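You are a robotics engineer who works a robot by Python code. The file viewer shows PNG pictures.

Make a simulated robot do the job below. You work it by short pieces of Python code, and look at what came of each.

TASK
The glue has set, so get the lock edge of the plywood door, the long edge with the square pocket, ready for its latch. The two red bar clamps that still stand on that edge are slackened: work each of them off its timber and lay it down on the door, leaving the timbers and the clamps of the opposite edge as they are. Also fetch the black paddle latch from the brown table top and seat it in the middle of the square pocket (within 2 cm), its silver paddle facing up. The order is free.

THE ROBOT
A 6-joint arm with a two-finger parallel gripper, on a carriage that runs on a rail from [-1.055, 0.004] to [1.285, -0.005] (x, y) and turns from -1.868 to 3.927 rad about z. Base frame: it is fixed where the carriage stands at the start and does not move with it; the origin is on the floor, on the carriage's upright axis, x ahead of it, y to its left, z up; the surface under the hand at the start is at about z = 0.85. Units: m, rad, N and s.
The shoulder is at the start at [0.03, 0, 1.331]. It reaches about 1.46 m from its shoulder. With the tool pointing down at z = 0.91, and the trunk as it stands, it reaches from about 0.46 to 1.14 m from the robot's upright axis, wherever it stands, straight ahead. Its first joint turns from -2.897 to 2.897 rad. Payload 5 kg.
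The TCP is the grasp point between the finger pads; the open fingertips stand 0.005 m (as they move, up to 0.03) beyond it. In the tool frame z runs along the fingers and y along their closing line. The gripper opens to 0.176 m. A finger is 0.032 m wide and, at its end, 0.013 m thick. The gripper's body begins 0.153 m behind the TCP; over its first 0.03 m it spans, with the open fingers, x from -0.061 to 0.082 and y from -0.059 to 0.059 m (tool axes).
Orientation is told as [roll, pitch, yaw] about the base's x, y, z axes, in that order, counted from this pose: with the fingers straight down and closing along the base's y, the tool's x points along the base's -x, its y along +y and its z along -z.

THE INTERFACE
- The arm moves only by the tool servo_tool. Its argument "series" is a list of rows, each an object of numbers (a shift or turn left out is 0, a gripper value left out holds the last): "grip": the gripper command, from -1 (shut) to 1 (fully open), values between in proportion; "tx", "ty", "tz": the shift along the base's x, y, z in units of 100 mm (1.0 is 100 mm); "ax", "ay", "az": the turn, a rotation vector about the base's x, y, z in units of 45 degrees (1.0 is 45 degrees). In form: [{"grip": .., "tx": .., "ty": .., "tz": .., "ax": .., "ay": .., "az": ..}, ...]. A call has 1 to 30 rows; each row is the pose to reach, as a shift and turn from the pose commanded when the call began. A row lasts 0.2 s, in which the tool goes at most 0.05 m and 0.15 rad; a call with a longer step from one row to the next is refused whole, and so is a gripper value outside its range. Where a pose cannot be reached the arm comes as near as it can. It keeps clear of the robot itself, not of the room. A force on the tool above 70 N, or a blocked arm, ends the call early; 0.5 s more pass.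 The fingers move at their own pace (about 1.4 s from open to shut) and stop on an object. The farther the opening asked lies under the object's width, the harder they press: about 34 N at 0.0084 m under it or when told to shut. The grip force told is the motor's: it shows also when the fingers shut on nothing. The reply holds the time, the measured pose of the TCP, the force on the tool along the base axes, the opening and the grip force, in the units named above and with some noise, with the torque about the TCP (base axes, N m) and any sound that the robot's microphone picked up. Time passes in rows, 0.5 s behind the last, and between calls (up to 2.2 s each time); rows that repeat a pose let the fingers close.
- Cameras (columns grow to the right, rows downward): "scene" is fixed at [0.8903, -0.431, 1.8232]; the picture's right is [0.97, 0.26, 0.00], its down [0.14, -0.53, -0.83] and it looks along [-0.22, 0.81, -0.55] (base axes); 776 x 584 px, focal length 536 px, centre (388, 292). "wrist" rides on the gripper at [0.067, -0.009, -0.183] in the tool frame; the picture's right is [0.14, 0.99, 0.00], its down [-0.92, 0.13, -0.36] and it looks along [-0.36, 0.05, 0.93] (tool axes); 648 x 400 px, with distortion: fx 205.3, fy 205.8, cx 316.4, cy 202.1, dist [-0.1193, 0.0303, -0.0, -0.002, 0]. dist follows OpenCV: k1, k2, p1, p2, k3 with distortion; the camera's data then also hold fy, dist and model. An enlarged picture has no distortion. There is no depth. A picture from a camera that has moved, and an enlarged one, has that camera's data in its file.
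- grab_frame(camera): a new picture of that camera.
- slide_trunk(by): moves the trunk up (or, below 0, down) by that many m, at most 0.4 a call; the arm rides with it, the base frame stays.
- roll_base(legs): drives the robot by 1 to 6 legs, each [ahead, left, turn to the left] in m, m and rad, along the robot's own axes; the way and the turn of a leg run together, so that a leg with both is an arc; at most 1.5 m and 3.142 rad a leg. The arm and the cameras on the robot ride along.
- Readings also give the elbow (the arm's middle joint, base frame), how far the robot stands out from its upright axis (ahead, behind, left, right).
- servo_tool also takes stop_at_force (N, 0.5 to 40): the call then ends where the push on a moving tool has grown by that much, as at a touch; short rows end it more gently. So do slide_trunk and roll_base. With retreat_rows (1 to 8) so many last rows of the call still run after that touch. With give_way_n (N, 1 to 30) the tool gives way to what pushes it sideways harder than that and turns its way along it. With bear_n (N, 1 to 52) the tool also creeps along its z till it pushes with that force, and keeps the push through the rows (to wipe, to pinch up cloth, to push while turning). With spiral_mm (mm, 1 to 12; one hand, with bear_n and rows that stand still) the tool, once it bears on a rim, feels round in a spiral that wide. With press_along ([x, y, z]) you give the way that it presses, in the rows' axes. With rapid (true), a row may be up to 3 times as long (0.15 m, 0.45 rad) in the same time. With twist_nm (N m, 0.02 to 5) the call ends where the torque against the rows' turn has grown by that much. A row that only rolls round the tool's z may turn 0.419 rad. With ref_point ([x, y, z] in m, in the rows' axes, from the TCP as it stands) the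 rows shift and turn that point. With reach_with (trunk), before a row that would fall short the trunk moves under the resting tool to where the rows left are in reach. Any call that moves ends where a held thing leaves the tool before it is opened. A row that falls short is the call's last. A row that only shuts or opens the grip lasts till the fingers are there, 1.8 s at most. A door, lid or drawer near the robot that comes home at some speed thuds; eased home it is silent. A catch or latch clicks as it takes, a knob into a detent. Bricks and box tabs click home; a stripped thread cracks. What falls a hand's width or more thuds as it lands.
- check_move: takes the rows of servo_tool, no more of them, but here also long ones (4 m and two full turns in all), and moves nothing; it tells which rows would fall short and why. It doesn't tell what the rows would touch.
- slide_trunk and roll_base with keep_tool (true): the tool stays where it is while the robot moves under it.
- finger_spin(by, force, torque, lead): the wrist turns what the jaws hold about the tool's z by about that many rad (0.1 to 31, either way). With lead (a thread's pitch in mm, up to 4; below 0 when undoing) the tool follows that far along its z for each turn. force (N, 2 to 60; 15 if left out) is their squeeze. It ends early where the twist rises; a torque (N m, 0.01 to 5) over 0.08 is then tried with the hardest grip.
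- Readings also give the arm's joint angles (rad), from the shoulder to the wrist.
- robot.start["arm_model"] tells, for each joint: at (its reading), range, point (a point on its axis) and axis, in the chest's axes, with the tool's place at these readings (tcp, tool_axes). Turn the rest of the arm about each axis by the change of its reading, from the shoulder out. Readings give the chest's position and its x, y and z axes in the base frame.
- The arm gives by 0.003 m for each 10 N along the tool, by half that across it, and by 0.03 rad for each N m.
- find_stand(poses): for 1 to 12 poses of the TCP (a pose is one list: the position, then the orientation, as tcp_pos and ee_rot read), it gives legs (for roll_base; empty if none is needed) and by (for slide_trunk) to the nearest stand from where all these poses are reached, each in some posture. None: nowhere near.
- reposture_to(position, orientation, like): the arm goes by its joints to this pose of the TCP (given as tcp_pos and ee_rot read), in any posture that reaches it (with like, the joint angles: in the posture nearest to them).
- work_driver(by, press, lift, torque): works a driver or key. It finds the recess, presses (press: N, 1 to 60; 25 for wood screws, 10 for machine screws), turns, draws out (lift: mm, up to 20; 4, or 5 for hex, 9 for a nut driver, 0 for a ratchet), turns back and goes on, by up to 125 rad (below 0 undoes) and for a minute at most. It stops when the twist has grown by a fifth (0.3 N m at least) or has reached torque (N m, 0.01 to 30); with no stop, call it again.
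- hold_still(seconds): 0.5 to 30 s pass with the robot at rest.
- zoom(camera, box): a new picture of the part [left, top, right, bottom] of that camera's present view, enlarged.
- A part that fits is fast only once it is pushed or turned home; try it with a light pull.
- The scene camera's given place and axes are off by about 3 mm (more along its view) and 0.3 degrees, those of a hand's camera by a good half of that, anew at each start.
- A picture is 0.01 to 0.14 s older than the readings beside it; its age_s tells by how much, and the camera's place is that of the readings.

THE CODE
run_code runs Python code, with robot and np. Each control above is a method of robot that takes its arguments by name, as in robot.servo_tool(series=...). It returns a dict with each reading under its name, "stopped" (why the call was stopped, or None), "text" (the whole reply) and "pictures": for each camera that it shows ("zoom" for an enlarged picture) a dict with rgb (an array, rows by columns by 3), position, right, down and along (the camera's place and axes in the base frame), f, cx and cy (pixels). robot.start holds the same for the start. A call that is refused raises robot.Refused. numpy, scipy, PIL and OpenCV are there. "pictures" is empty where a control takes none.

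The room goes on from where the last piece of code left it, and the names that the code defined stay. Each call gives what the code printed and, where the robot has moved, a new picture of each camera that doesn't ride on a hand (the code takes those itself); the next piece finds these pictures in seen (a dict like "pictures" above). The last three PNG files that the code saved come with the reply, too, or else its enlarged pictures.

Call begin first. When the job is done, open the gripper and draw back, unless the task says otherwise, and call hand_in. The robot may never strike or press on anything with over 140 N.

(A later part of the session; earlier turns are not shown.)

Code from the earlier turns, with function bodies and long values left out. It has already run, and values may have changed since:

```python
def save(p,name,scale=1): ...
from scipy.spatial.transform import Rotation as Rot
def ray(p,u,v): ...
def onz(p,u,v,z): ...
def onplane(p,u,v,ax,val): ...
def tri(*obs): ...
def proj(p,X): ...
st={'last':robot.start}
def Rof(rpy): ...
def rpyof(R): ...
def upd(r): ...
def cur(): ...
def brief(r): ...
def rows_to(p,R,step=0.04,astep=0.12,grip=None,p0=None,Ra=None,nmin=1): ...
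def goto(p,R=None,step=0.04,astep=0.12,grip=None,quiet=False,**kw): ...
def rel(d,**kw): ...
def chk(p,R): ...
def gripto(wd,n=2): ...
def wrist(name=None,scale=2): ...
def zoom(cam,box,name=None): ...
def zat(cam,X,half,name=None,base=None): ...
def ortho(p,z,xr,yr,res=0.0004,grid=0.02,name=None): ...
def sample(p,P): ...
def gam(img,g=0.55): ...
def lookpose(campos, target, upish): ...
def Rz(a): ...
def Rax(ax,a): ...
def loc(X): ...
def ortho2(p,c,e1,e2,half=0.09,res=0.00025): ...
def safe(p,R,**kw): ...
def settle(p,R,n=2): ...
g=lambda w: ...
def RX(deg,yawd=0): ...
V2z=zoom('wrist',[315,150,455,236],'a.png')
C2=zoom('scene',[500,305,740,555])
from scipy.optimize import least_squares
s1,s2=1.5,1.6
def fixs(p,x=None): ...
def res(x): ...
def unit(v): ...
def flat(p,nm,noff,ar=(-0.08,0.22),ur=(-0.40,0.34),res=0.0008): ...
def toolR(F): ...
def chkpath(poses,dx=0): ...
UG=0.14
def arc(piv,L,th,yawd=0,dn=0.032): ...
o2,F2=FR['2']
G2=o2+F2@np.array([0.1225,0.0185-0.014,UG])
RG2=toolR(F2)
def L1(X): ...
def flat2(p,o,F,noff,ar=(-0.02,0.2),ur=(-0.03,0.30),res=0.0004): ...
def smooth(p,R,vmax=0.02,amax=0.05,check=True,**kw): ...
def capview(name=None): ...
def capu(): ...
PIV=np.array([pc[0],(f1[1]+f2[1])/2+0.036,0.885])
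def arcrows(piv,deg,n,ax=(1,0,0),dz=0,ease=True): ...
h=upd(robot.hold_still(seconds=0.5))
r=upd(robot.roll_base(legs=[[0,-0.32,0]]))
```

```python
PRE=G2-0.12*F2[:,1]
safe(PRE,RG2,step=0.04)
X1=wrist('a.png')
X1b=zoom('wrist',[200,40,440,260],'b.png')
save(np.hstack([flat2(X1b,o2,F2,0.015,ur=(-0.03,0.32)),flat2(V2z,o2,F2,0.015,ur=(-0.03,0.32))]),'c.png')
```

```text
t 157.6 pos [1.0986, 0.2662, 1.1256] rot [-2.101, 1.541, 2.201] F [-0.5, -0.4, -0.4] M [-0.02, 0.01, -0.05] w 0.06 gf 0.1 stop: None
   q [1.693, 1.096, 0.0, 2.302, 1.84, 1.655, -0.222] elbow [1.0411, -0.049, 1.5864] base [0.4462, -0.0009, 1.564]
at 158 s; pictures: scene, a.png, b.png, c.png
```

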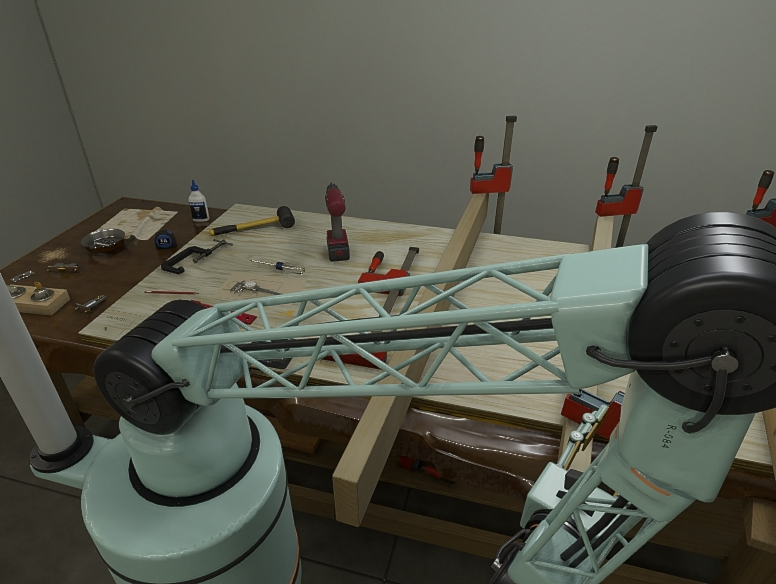

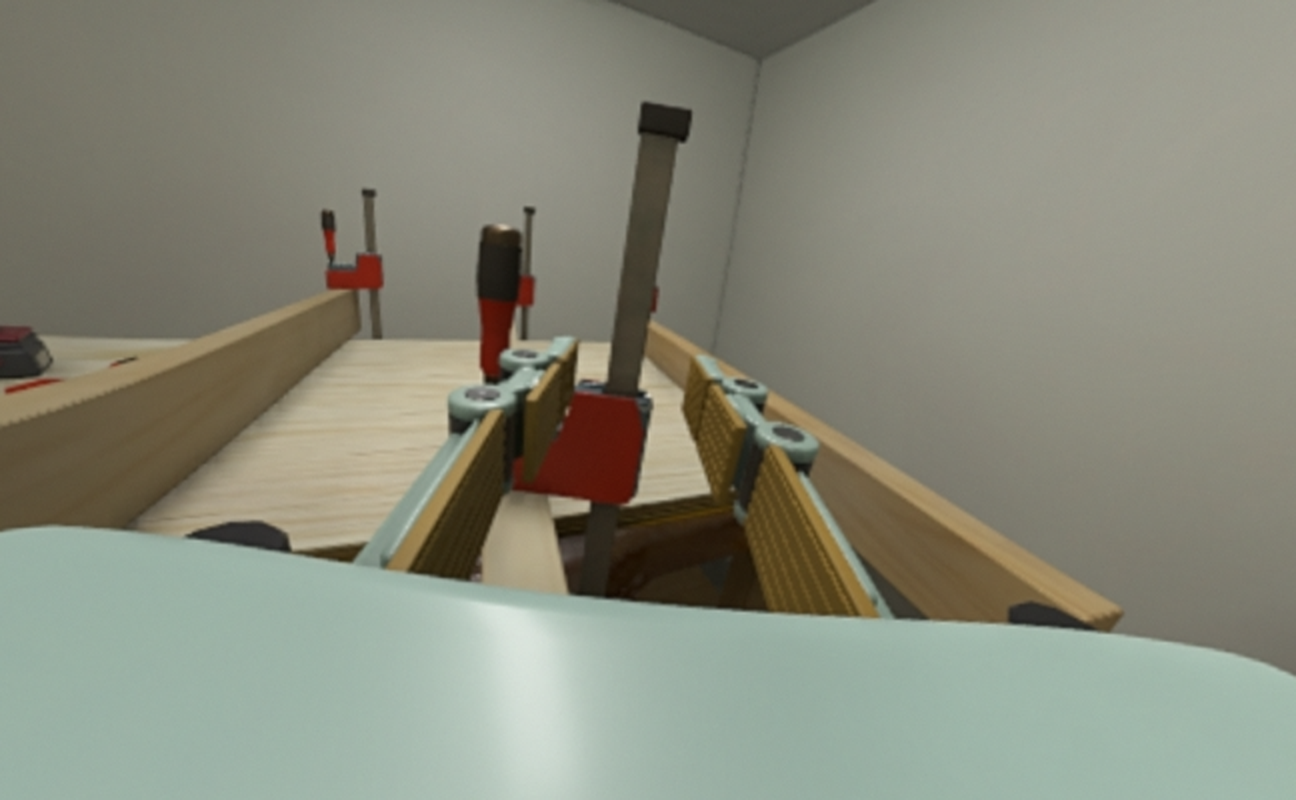

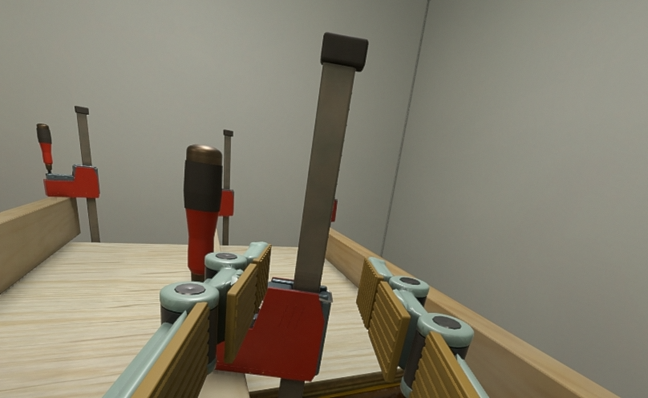

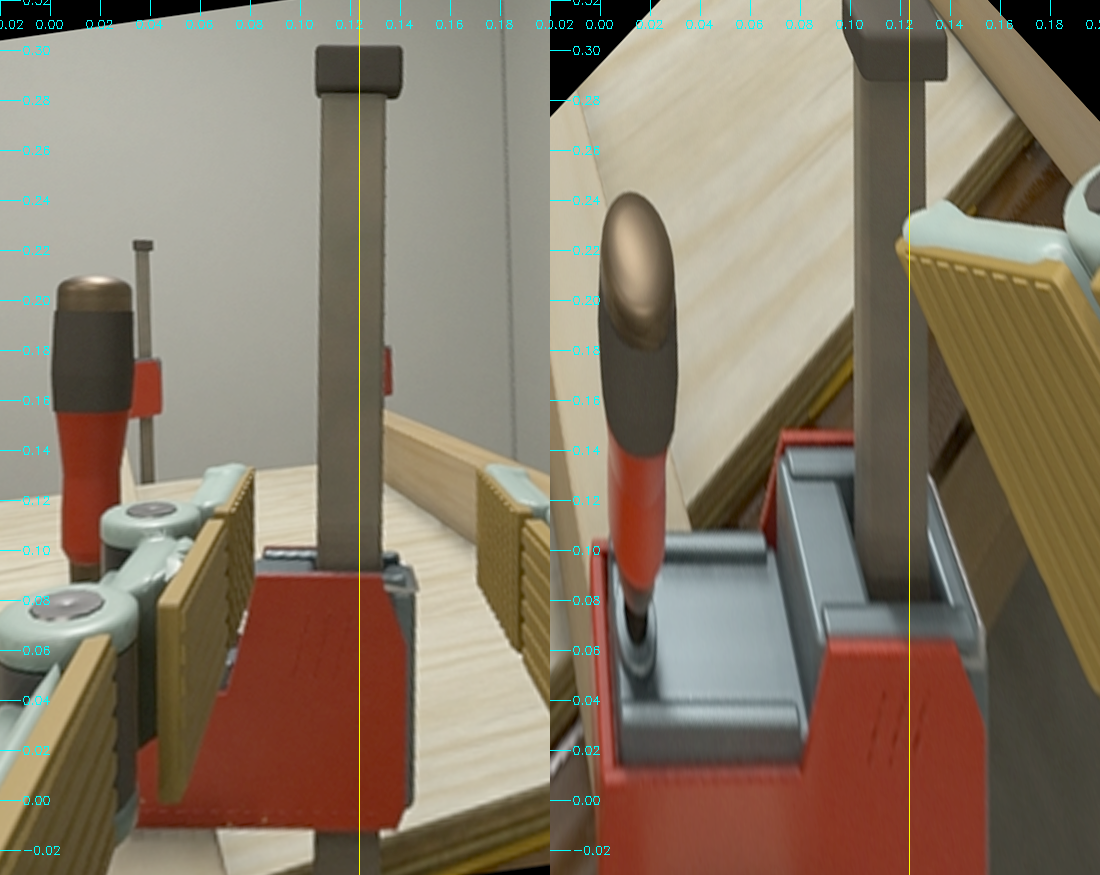

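```python
def L2(X): return ((np.array(X)-o2)@F2).round(4)
for nm,a,b in (('head_top_front',(269,288),(379,382)),('head_bot_back',(311,381),(411,497)),('cap near bot',(364,71),(874,291))):
    X,e=tri((X1b,*a),(V2z,b[0]/s2,b[1]/s2)); print(nm,L2(X),e)
F2b=Rax(F2[:,1],0.009)@F2; F2b=Rax(F2[:,0],-0.012)@F2b
print((F2b[:,2]@F2).round(3))
G2=o2+F2@np.array([0.120,0.0205-0.014,UG]); RG2=toolR(F2b)
safe(G2-0.05*F2[:,1],RG2,step=0.03,quiet=True)
r=goto(G2,RG2,step=0.008,stop_at_force=4)
pc,Rc=cur(); print('err',((pc-G2)@F2).round(4),Rot.from_matrix(Rc@RG2.T).as_rotvec().round(3))
X2=wrist('a.png'); X2z=zoom('wrist',[250,130,390,216],'b.png')
```

```text
head_top_front [0.0846 0.0042 0.0933] [0.0001, 0.0001]
head_bot_back [ 0.1395  0.0005 -0.0012] [0.0017, 0.0017]
cap near bot [0.1419 0.0193 0.2822] [0.0001, 0.0001]
[0.009 0.012 1.   ]
t 161.0 pos [1.1466, 0.3786, 1.1268] rot [-1.338, 1.534, 2.969] F [1.2, 0.5, 0.4] M [-0.01, -0.02, -0.01] w 0.06 gf 0.0 stop: None
   q [1.487, 1.072, 0.0, 2.213, 2.047, 1.628, -0.093] elbow [1.0382, 0.0731, 1.6018] base [0.4462, -0.0009, 1.564]
err [0.0001 0.0021 0.0001] [-0.004  0.002  0.002]
at 161 s; pictures: scene, a.png, b.png
```

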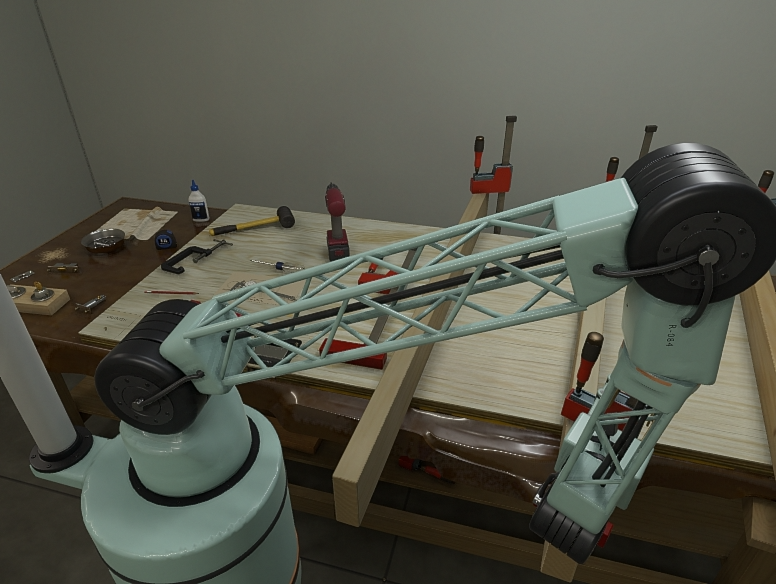

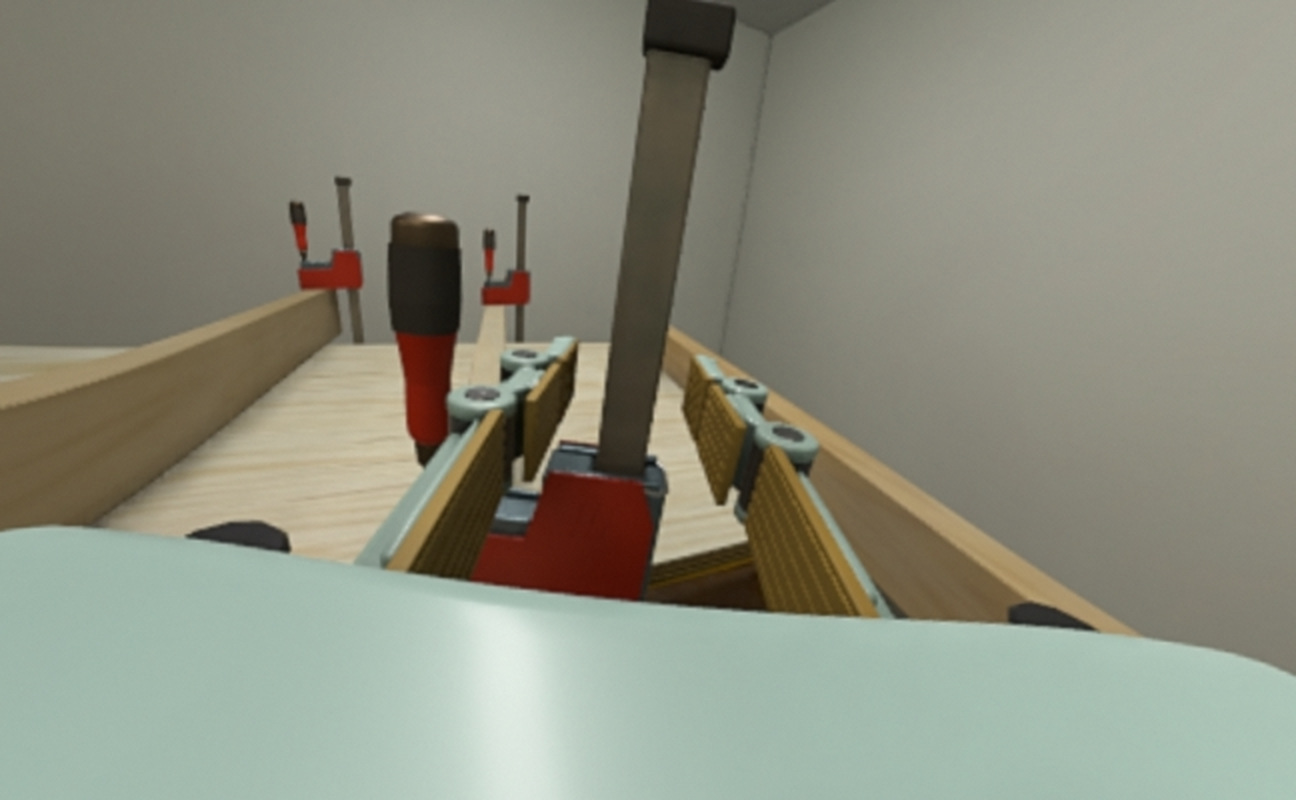

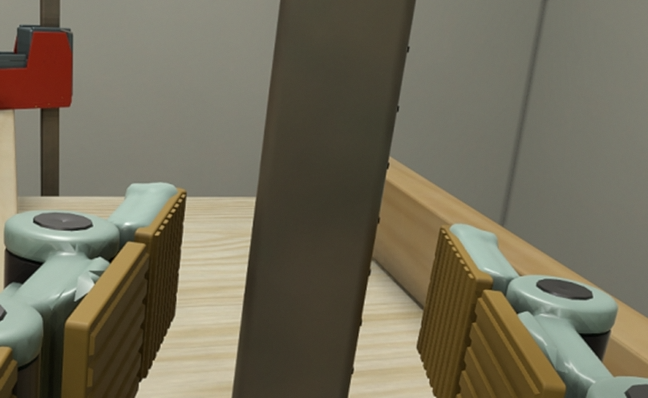

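```python
r=upd(robot.servo_tool(series=[{'grip':g(0.036)},{'grip':g(0.028)},{'grip':-1},{'grip':-1}])); brief(r)
r=rel([0.002,-0.002,0.02],step=0.003)
X4=wrist('b.png')
C2n=zoom('scene',[500,305,740,584],'c.png')
```

```text
t 162.8 pos [1.1468, 0.3784, 1.1269] rot [-1.342, 1.532, 2.967] F [0.4, -0.6, 0.7] M [0.02, 0.06, -0.08] w 0.0267 gf 33.9 stop: None
   q [1.487, 1.072, 0.0, 2.213, 2.047, 1.628, -0.093] elbow [1.0378, 0.0757, 1.6013] base [0.4462, -0.0009, 1.564]
t 164.7 pos [1.1491, 0.3768, 1.1425] rot [-0.469, 1.547, -2.446] F [-0.6, -0.2, -25.2] M [-0.74, -0.62, 0.06] w 0.0268 gf 34.3 stop: None
   q [1.491, 1.037, 0.0, 2.224, 2.046, 1.604, -0.094] elbow [1.0281, 0.0701, 1.6216] base [0.4462, -0.0009, 1.564]
at 165 s; pictures: scene, b.png, c.png
```

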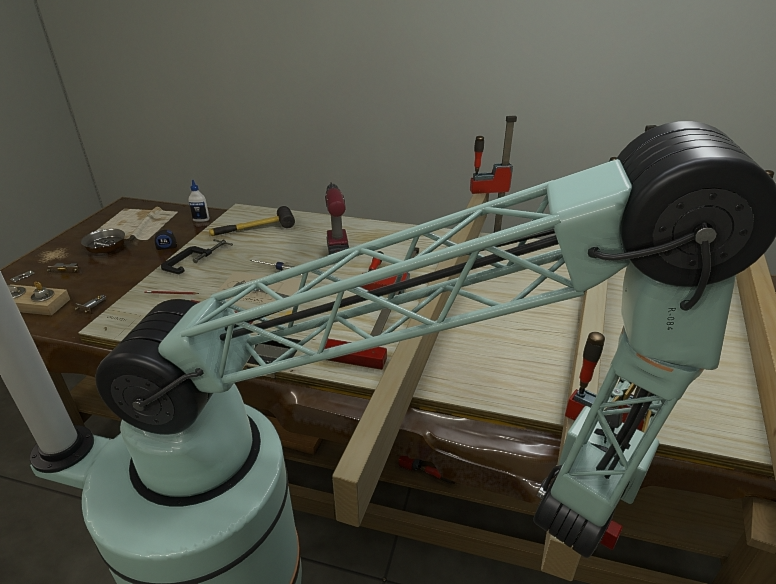

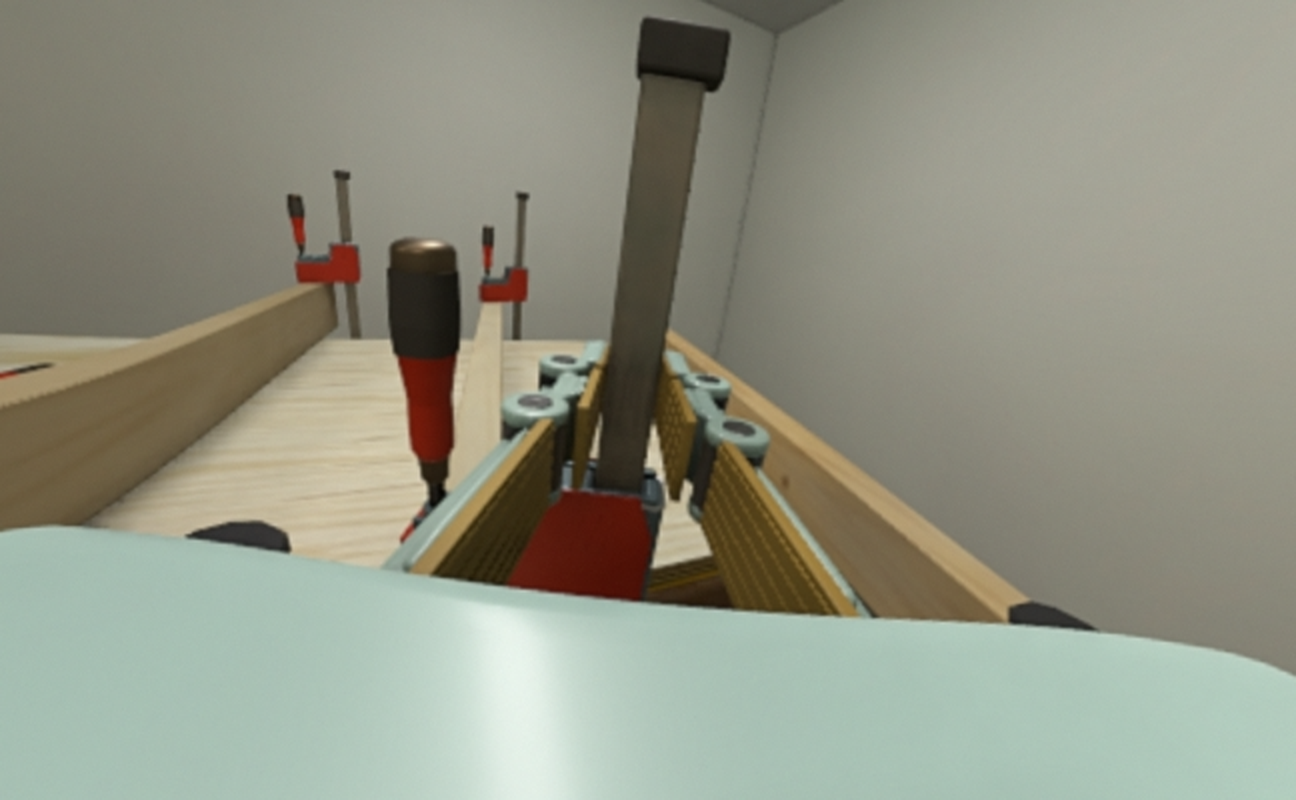

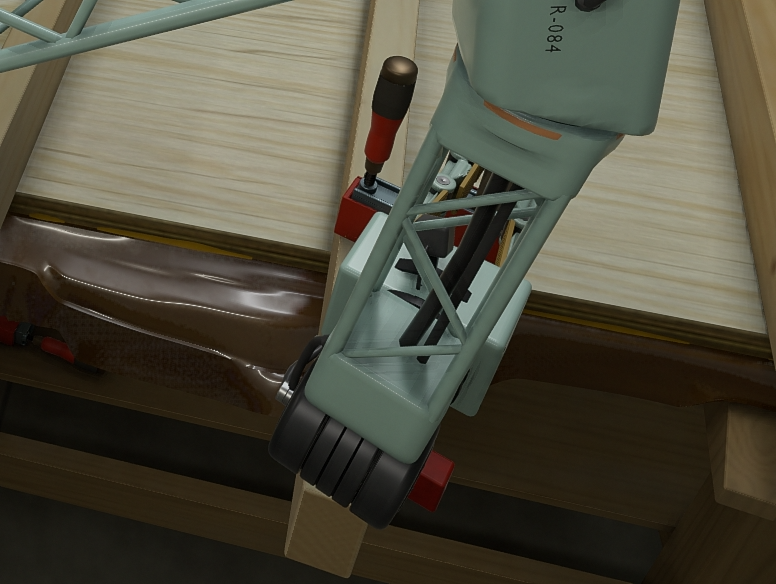

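```python
r=rel([0,0,-0.0015],step=0.002)
r=rel([0.006,-0.04,0],step=0.004,stop_at_force=7)
h=upd(robot.hold_still(seconds=0.5)); brief(h)
X4=wrist('b.png')
C2n=zoom('scene',[500,305,740,584],'c.png')
```

```text
t 165.0 pos [1.151, 0.3755, 1.1434] rot [-0.454, 1.55, -2.429] F [-0.1, -1.0, -22.8] M [-0.72, -0.68, 0.03] w 0.0268 gf 33.4 stop: None
   q [1.491, 1.037, 0.0, 2.224, 2.046, 1.604, -0.096] elbow [1.0273, 0.0691, 1.6232] base [0.4462, -0.0009, 1.564]
t 166.4 pos [1.1505, 0.3652, 1.143] rot [-0.449, 1.541, -2.429] F [0.7, -1.7, -10.0] M [-0.4, -0.02, 0.1] w 0.0268 gf 33.4 stop: stopped in row 5: the force on the tool changed by as much as was asked; the commanded pose now lies on the row's line, as far along as the tool got
   q [1.506, 1.031, 0.0, 2.227, 2.033, 1.595, -0.091] elbow [1.0256, 0.064, 1.622] base [0.4462, -0.0009, 1.564]
t 167.0 pos [1.15, 0.3651, 1.1434] rot [-0.448, 1.537, -2.429] F [-0.1, -0.3, -9.3] M [-0.51, -0.07, 0.02] w 0.0268 gf 33.7 stop: None
   q [1.506, 1.031, 0.0, 2.225, 2.032, 1.592, -0.087] elbow [1.0258, 0.0607, 1.6254] base [0.4462, -0.0009, 1.564]
at 167 s; pictures: scene, b.png, c.png
```

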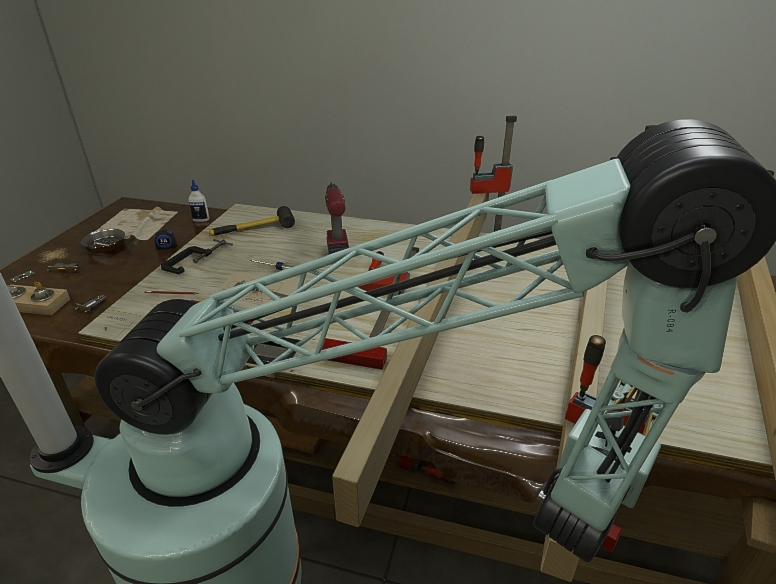

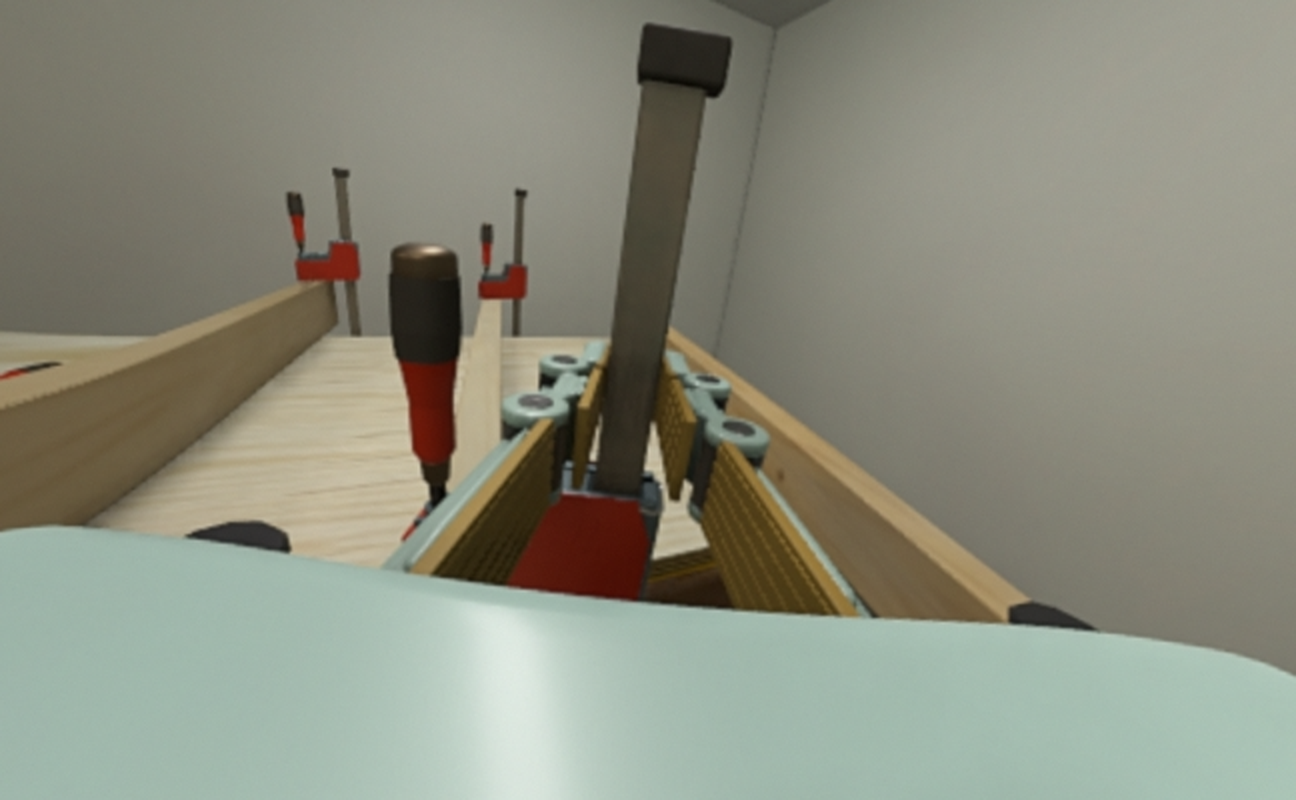

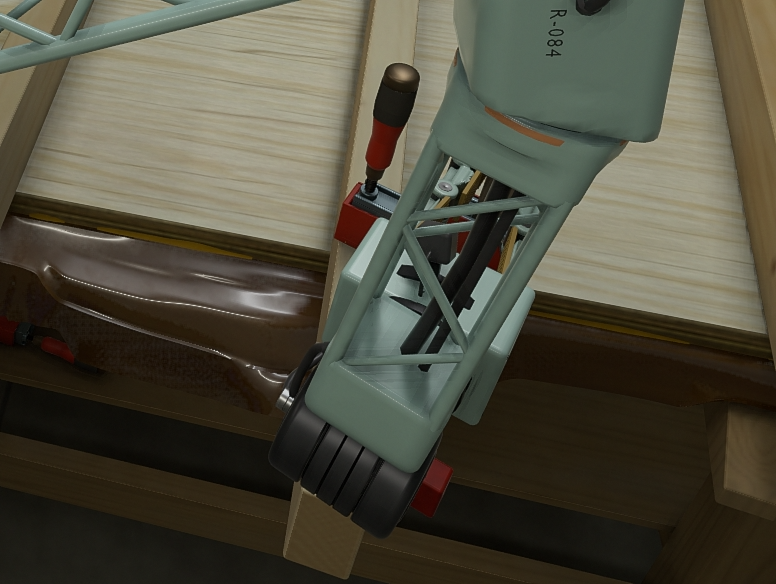

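```python
r=rel([0.008,-0.04,0.002],step=0.004,stop_at_force=16)
h=upd(robot.hold_still(seconds=0.5)); brief(h)
X4=wrist('b.png')
C2n=zoom('scene',[500,305,740,584],'c.png')
```

```text
t 169.2 pos [1.1513, 0.3455, 1.1399] rot [-0.886, 1.523, -2.87] F [-2.6, 1.0, -13.6] M [0.01, -0.13, -0.26] w 0.0268 gf 34.0 stop: stopped in row 9: the force on the tool changed by as much as was asked; the commanded pose now lies on the row's line, as far along as the tool got
   q [1.539, 1.037, 0.0, 2.227, 2.005, 1.592, -0.072] elbow [1.0321, 0.0405, 1.6243] base [0.4462, -0.0009, 1.563]
t 169.7 pos [1.151, 0.3457, 1.1401] rot [-0.893, 1.522, -2.876] F [-3.4, 2.3, -13.6] M [-0.43, -0.01, -0.16] w 0.0268 gf 33.6 stop: None
   q [1.539, 1.035, 0.0, 2.227, 2.005, 1.592, -0.072] elbow [1.0321, 0.0405, 1.6243] base [0.4462, -0.0009, 1.564]
at 170 s; pictures: scene, b.png, c.png
```

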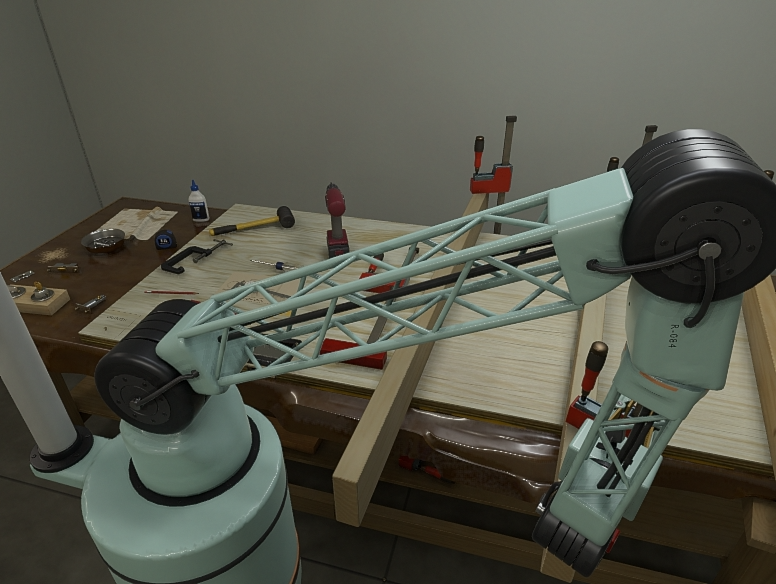

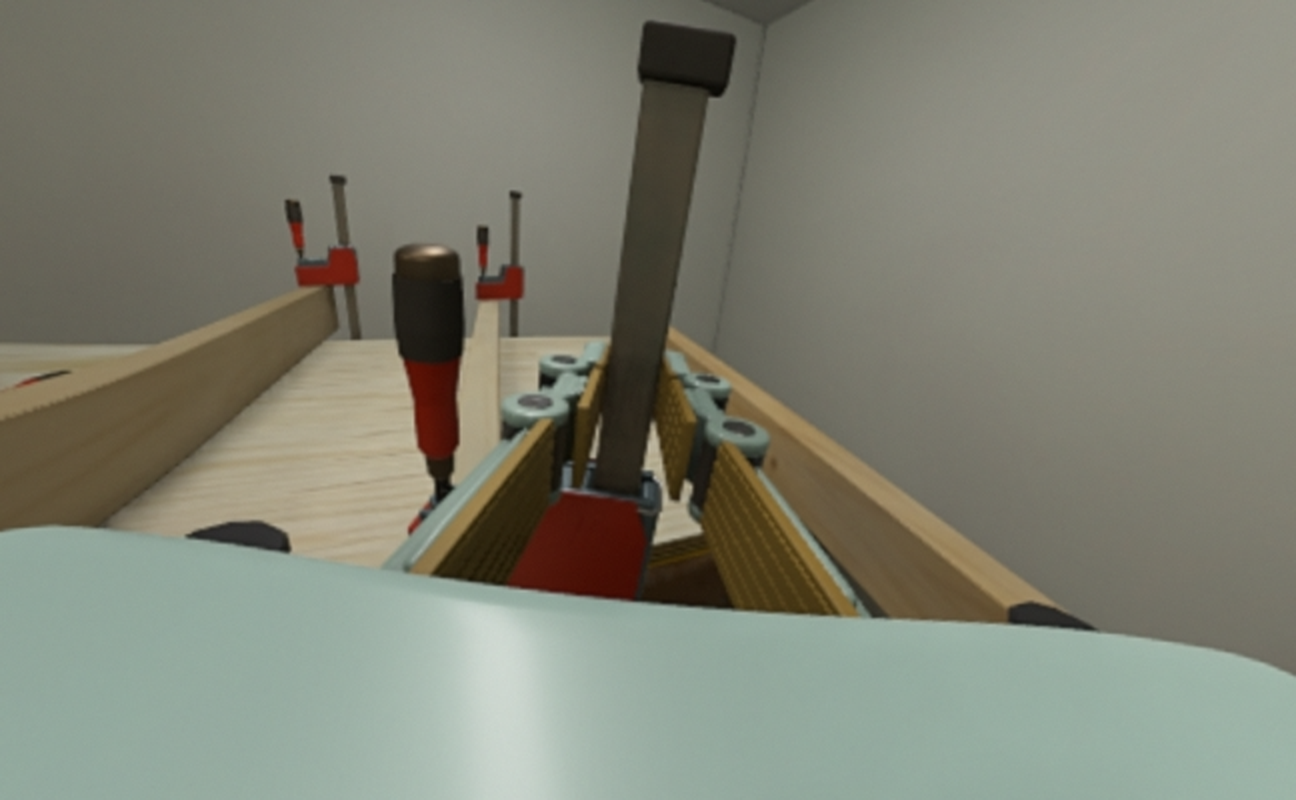

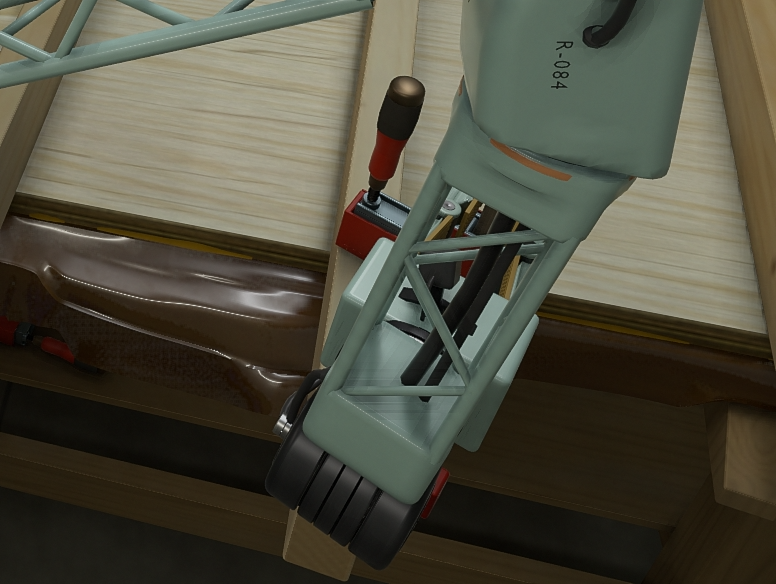

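```python
def row(d=(0,0,0),rv=(0,0,0)):
    return {k:float(v) for k,v in zip(('tx','ty','tz','ax','ay','az'),np.r_[np.array(d)*10,np.array(rv)/(np.pi/4)])}
def meanF(r):
    for l in r['text'].split('\n'):
        if l.startswith('mean force'): return np.array(eval(l.split(':',1)[1]))
    return np.array(r['contact_force'])
def stepm(d,rv=(0,0,0),n=2,hold=2):
    d=np.array(d,float); rv=np.array(rv,float)
    r=upd(robot.servo_tool(series=[row(d*(i+1)/n,rv*(i+1)/n) for i in range(n)]+[row(d,rv)]*hold))
    pc,Rc=cur(); print('t',r['time'],pc,'u',Rc[:,0].round(3),'n',Rc[:,2].round(3),'F',r['contact_force'],meanF(r),'M',r['moment'],'w',r['width'],r['stopped'] or '')
    return r
pc,Rc=cur(); print('u',Rc[:,0].round(3),'n',Rc[:,2].round(3),'cmd u',RG2[:,0].round(3))
r=stepm([0.002,-0.001,0.001],[-0.008,-0.026,0],n=3)
r=stepm([0.005,-0.002,0.0015])
X4=wrist('b.png')
C2n=zoom('scene',[500,305,740,584],'c.png')
```

```text
u [0.047 0.013 0.999] n [ 0.4    0.916 -0.031] cmd u [ 0.034 -0.01   0.999]
t 170.8 [1.1518 0.3472 1.1403] u [0.039 0.014 0.999] n [ 0.399  0.916 -0.029] F [-5.4, 3.9, -17.4] [ -5.59   4.2  -16.18] M [-0.25, 0.93, 0.08] w 0.0268 
t 171.7 [1.1554 0.3459 1.1402] u [0.047 0.014 0.999] n [ 0.397  0.917 -0.032] F [-9.0, 9.2, -25.2] [ -9.82   8.66 -25.12] M [-0.16, 0.85, 0.03] w 0.0271
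at 172 s; pictures: scene, b.png, c.png
```

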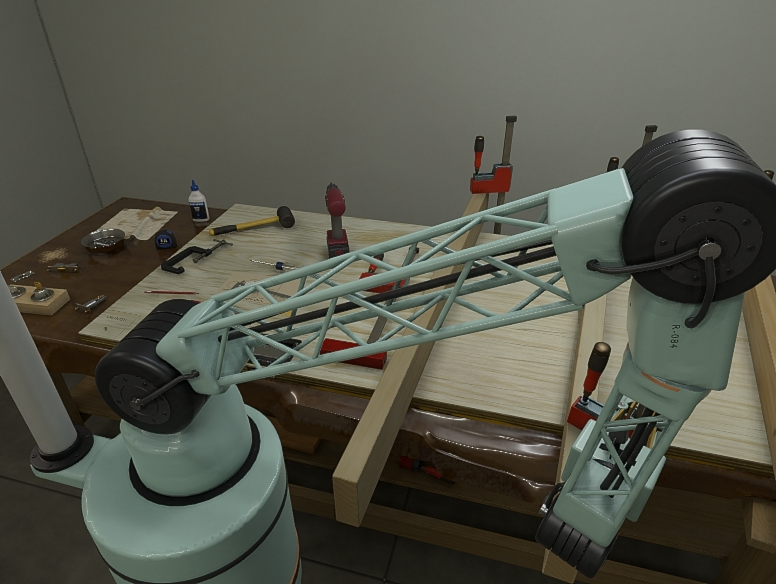

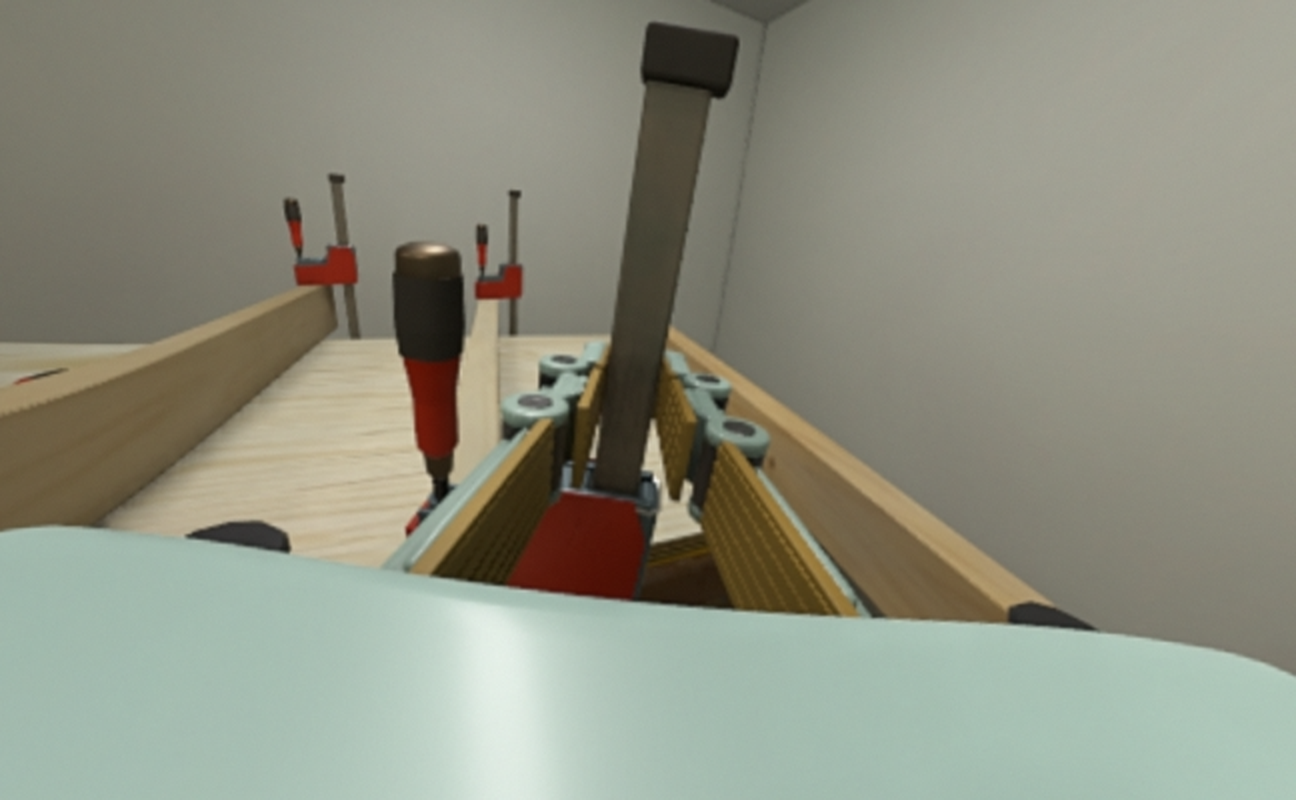

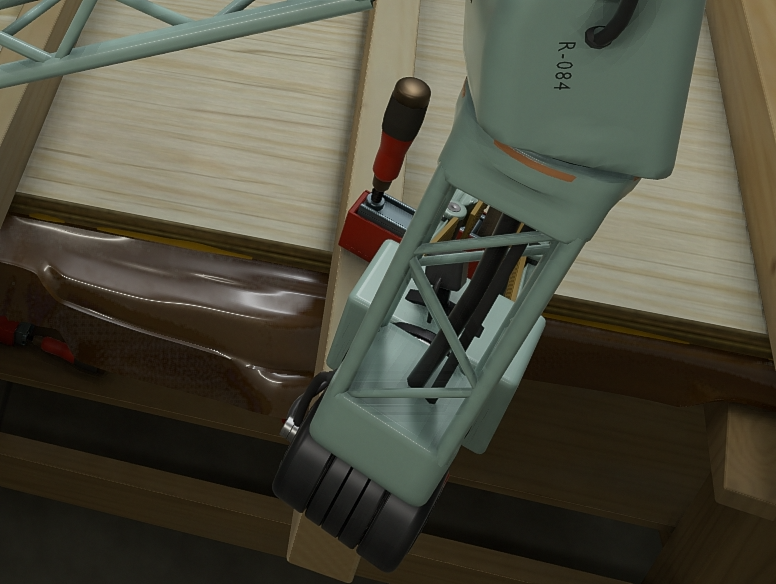

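```python
ah=unit([0.917,-0.4,0]); nh=unit([0.4,0.917,0])
for i in range(3):
    r=stepm(-0.0035*ah+0.001*nh+np.array([0,0,0.0003]),n=1,hold=2)
X4=wrist('b.png')
C2n=zoom('scene',[500,305,740,584],'c.png')
X5=zoom('wrist',[170,0,430,300],'a.png')
```

```text
t 172.4 [1.1547 0.3469 1.1401] u [0.044 0.016 0.999] n [ 0.403  0.915 -0.032] F [-6.7, 3.0, -22.2] [ -7.59   4.2  -23.61] M [-0.19, 0.75, 0.01] w 0.0271 
t 173.1 [1.1526 0.3472 1.1419] u [0.038 0.019 0.999] n [ 0.4    0.916 -0.033] F [-5.3, 2.8, -21.5] [ -6.15   2.83 -22.95] M [0.07, 0.52, -0.03] w 0.0268 
t 173.8 [1.1511 0.3498 1.1444] u [0.028 0.028 0.999] n [ 0.399  0.916 -0.037] F [-1.7, 4.0, -14.9] [ -3.2    3.06 -15.05] M [-0.43, 0.31, -0.02] w 0.0268
at 174 s; pictures: scene, b.png, c.png, a.png
```

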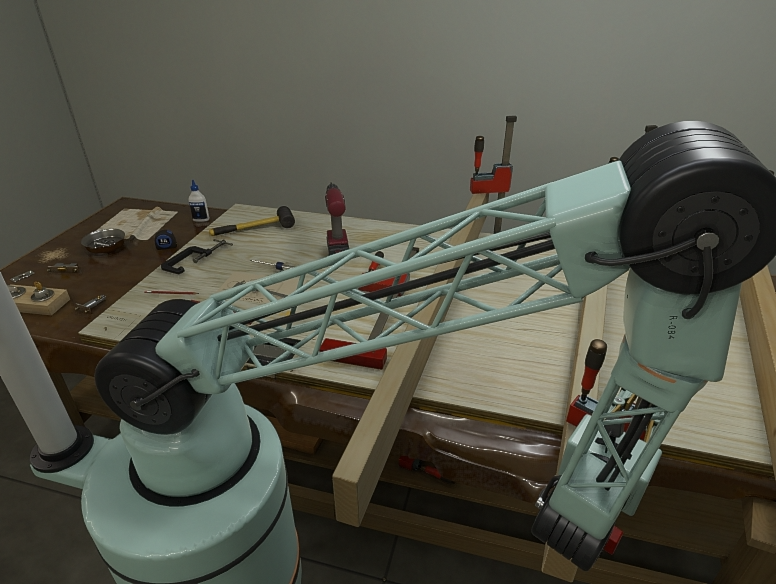

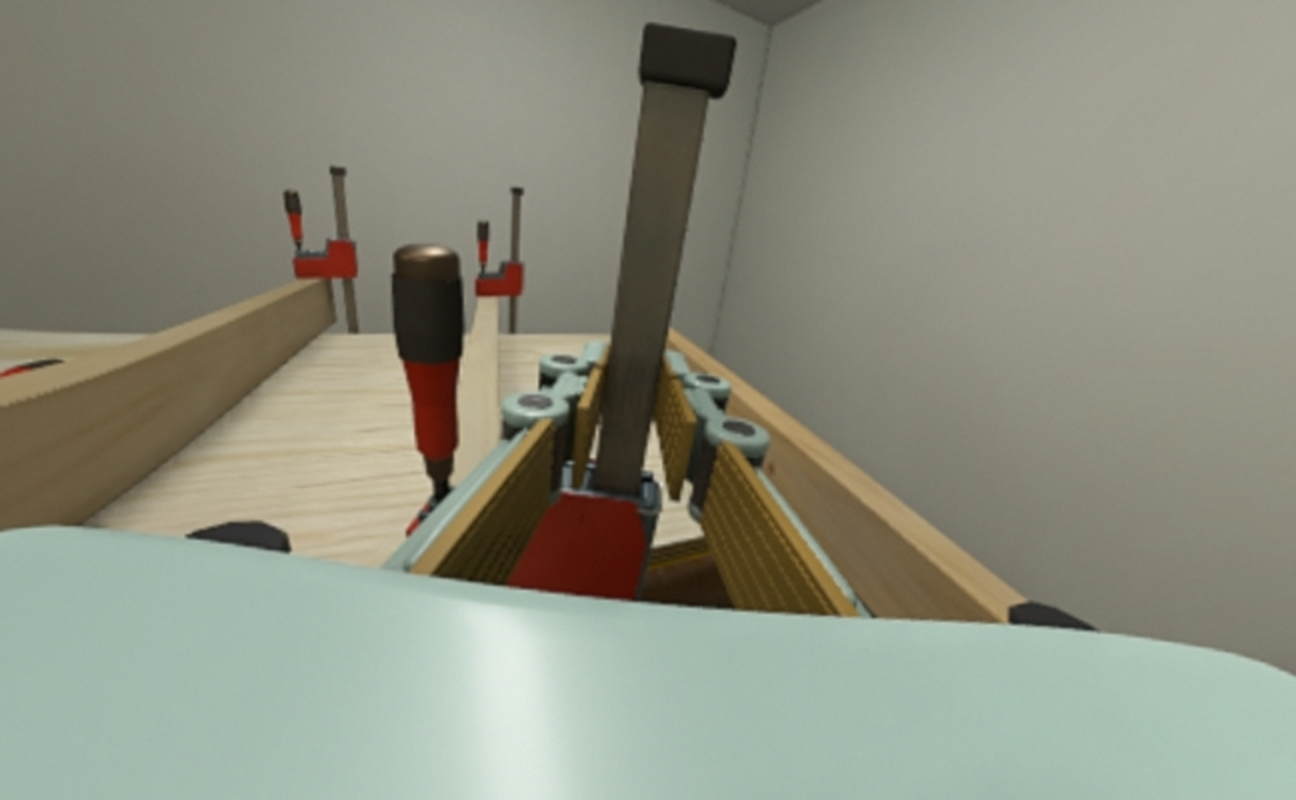

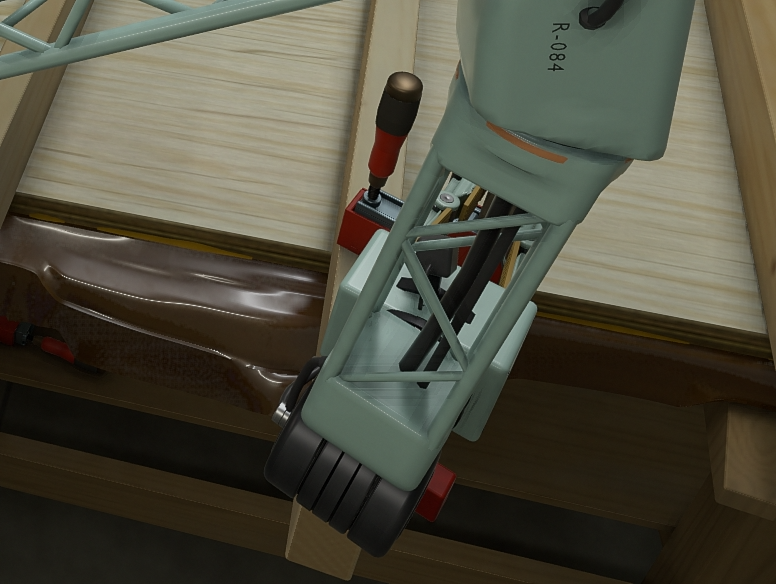

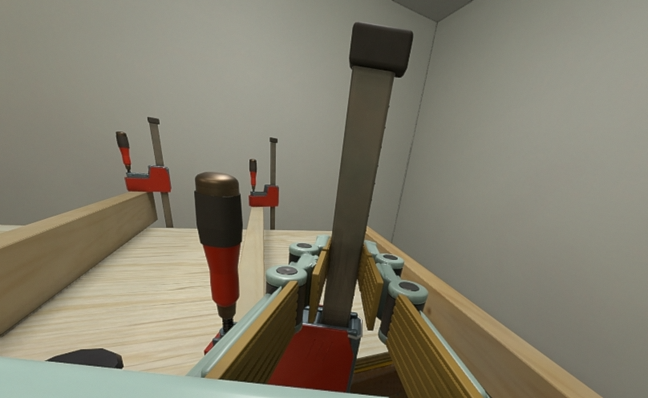

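```python
def onloc(p,u,v,n):
    o,d=ray(p,u,v); t=(n-(o-o2)@F2[:,1])/(d@F2[:,1]); return (o+t*d-o2)@F2
M2=dict(nose=np.zeros(3),nosefar=np.array([-0.0005,0.0367,0.0468]),lowfar=np.array([0.167,0.0312,-0.272]),lownear=onloc(fixs(C2),557/s1,850/s1,-0.004),
  capR=onloc(X1b,364,71,0.019),capL=onloc(X1b,321,61,0.019),head=np.array([0.0846,0.0042,0.0933]))
print(M2)
def fitclamp(obs):
    def f(x):
        Q=Rot.from_rotvec(x[3:]).as_matrix()@F2; out=[]
        for p,k,u,v in obs:
            X=o2+x[:3]+Q@M2[k]; o,d=ray(p,u,v); e=X-o; out+=list((e-d*(e@d))*1000)
        return out
    s=least_squares(f,np.zeros(6)); x=s.x; Q=Rot.from_rotvec(x[3:]).as_matrix()@F2
    ub=unit(Q@np.array([0.009,0.012,1]))
    print('origin',(o2+x[:3]).round(4),'a',Q[:,0].round(3),'bar',ub.round(3),'rms',np.sqrt(np.mean(np.square(s.fun))).round(2)); return o2+x[:3],Q
c=fixs(C2n)
oo,Q=fitclamp([(c,'nose',338,241),(c,'nosefar',361,188),(c,'lowfar',455,477),(c,'lownear',434,521),(X5,'capR',403,76),(X5,'capL',350,64),(X5,'head',298,322)])
for k,v in dict(upper_nose_near=(0,0,0),upper_nose_far=(0,.037,0),low_nose_near=(-.005,-.004,-.272),low_nose_far=(-.005,.032,-.272),low_mid=(.07,.014,-.272)).items(): print(k,(oo+Q@np.array(v)).round(4))
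save(gam(zoom('scene',[680,440,776,584])['rgb']),'a.png')
save(gam(X1['rgb'][200:330,230:450]),'b.png',4)
```

```text
{'nose': array([0., 0., 0.]), 'nosefar': array([-0.0005,  0.0367,  0.0468]), 'lowfar': array([ 0.167 ,  0.0312, -0.272 ]), 'lownear': array([ 0.16667386, -0.004     , -0.31831624]), 'capR': array([0.14182059, 0.019     , 0.28212337]), 'capL': array([0.10672943, 0.019     , 0.28397827]), 'head': array([0.0846, 0.0042, 0.0933])}
origin [1.0404 0.4037 0.9916] a [ 0.907 -0.42  -0.007] bar [ 0.005 -0.027  1.   ] rms 1.0
upper_nose_near [1.0404 0.4037 0.9916]
upper_nose_far [1.056  0.4372 0.9929]
low_nose_near [1.0365 0.4114 0.7196]
low_nose_far [1.0516 0.4441 0.7209]
low_mid [1.1121 0.3962 0.7198]
at 174 s; pictures: a.png, b.png
```

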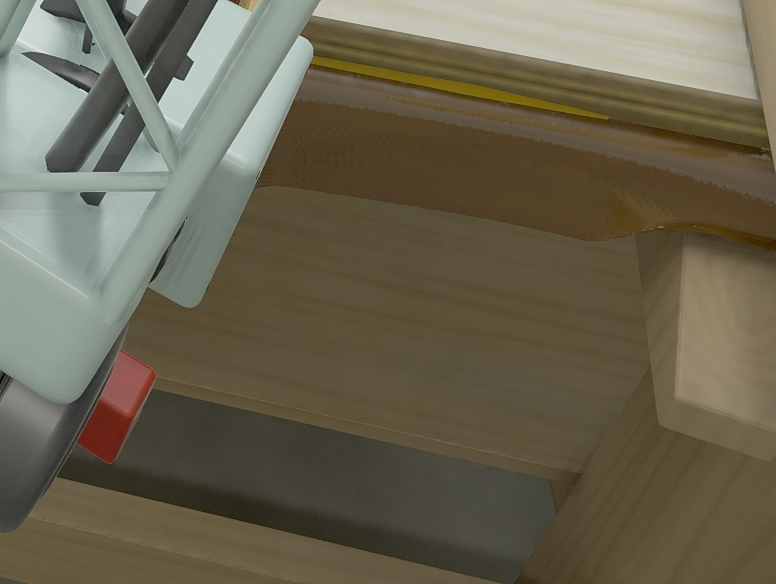

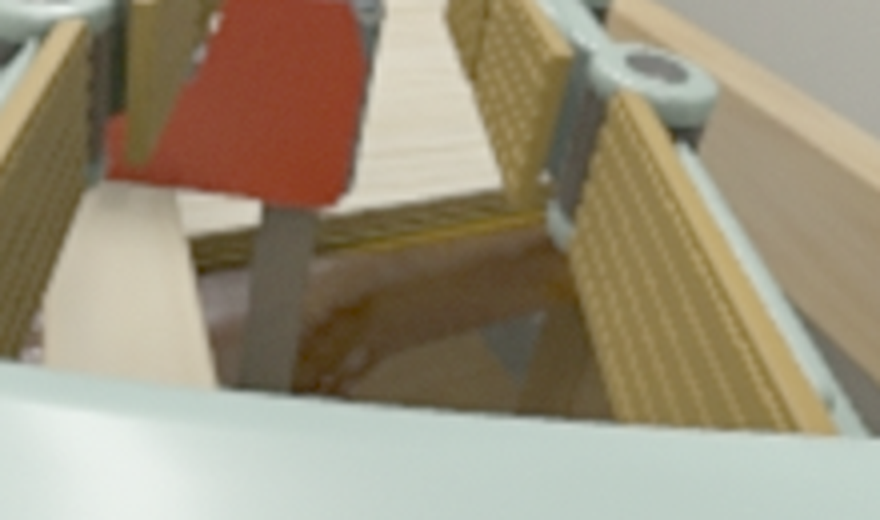

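```python
r=stepm(-0.0039*ah+0.0036*nh+np.array([0,0,0.0015]),-0.025*nh-0.023*ah,n=3)
def slide(nsteps,ds=0.004,lim=5.5):
    r=st['last']
    for i in range(nsteps):
        F=meanF(r)
        dz=float(np.clip((F[2]+18.5)*0.00012,-0.001,0.001))
        r=stepm(ds*ah+np.array([0,0,dz]),n=1,hold=2)
        F=meanF(r)
        if np.hypot(F[0],F[1])>lim or r['stopped'] or F[2]<-25: print('abort'); break
slide(6)
C2n=zoom('scene',[500,305,740,584],'c.png')
X5=zoom('wrist',[170,0,430,300],'a.png')
```

```text
t 174.9 [1.1495 0.3551 1.1459] u [0.017 0.05  0.999] n [ 0.402  0.914 -0.053] F [1.8, -1.0, -10.2] [  1.12  -0.51 -10.27] M [-0.26, 0.42, 0.03] w 0.0268 
t 175.9 [1.153  0.3536 1.1464] u [0.017 0.053 0.998] n [ 0.402  0.914 -0.055] F [-0.4, 0.5, -14.3] [ -0.51   0.7  -14.15] M [-0.23, 0.42, 0.01] w 0.0268 
t 176.7 [1.1566 0.3514 1.1475] u [0.014 0.055 0.998] n [ 0.4    0.915 -0.056] F [-0.7, 0.0, -14.0] [ -0.62   0.22 -14.05] M [-0.24, 0.35, 0.02] w 0.0268 
t 177.4 [1.1597 0.3505 1.1472] u [0.013 0.056 0.998] n [ 0.402  0.914 -0.057] F [-0.4, 0.6, -15.2] [ -0.5    0.26 -14.94] M [-0.28, 0.31, 0.04] w 0.0268 
t 178.3 [1.1645 0.3488 1.1478] u [0.011 0.058 0.998] n [ 0.4    0.915 -0.057] F [-1.0, -0.2, -15.3] [ -0.56   0.24 -15.6 ] M [-0.24, 0.21, 0.05] w 0.0268 
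t 179.1 [1.167  0.3466 1.1465] u [0.011 0.058 0.998] n [ 0.401  0.914 -0.057] F [-0.2, 0.4, -16.0] [ -0.33   0.26 -15.18] M [-0.29, 0.21, 0.03] w 0.0268 
t 179.8 [1.1719 0.3439 1.1473] u [0.005 0.058 0.998] n [ 0.4    0.915 -0.055] F [0.5, 0.5, -15.3] [  0.02   0.47 -16.31] M [-0.36, 0.09, -0.09] w 0.0268
at 180 s; pictures: scene, c.png, a.png
```

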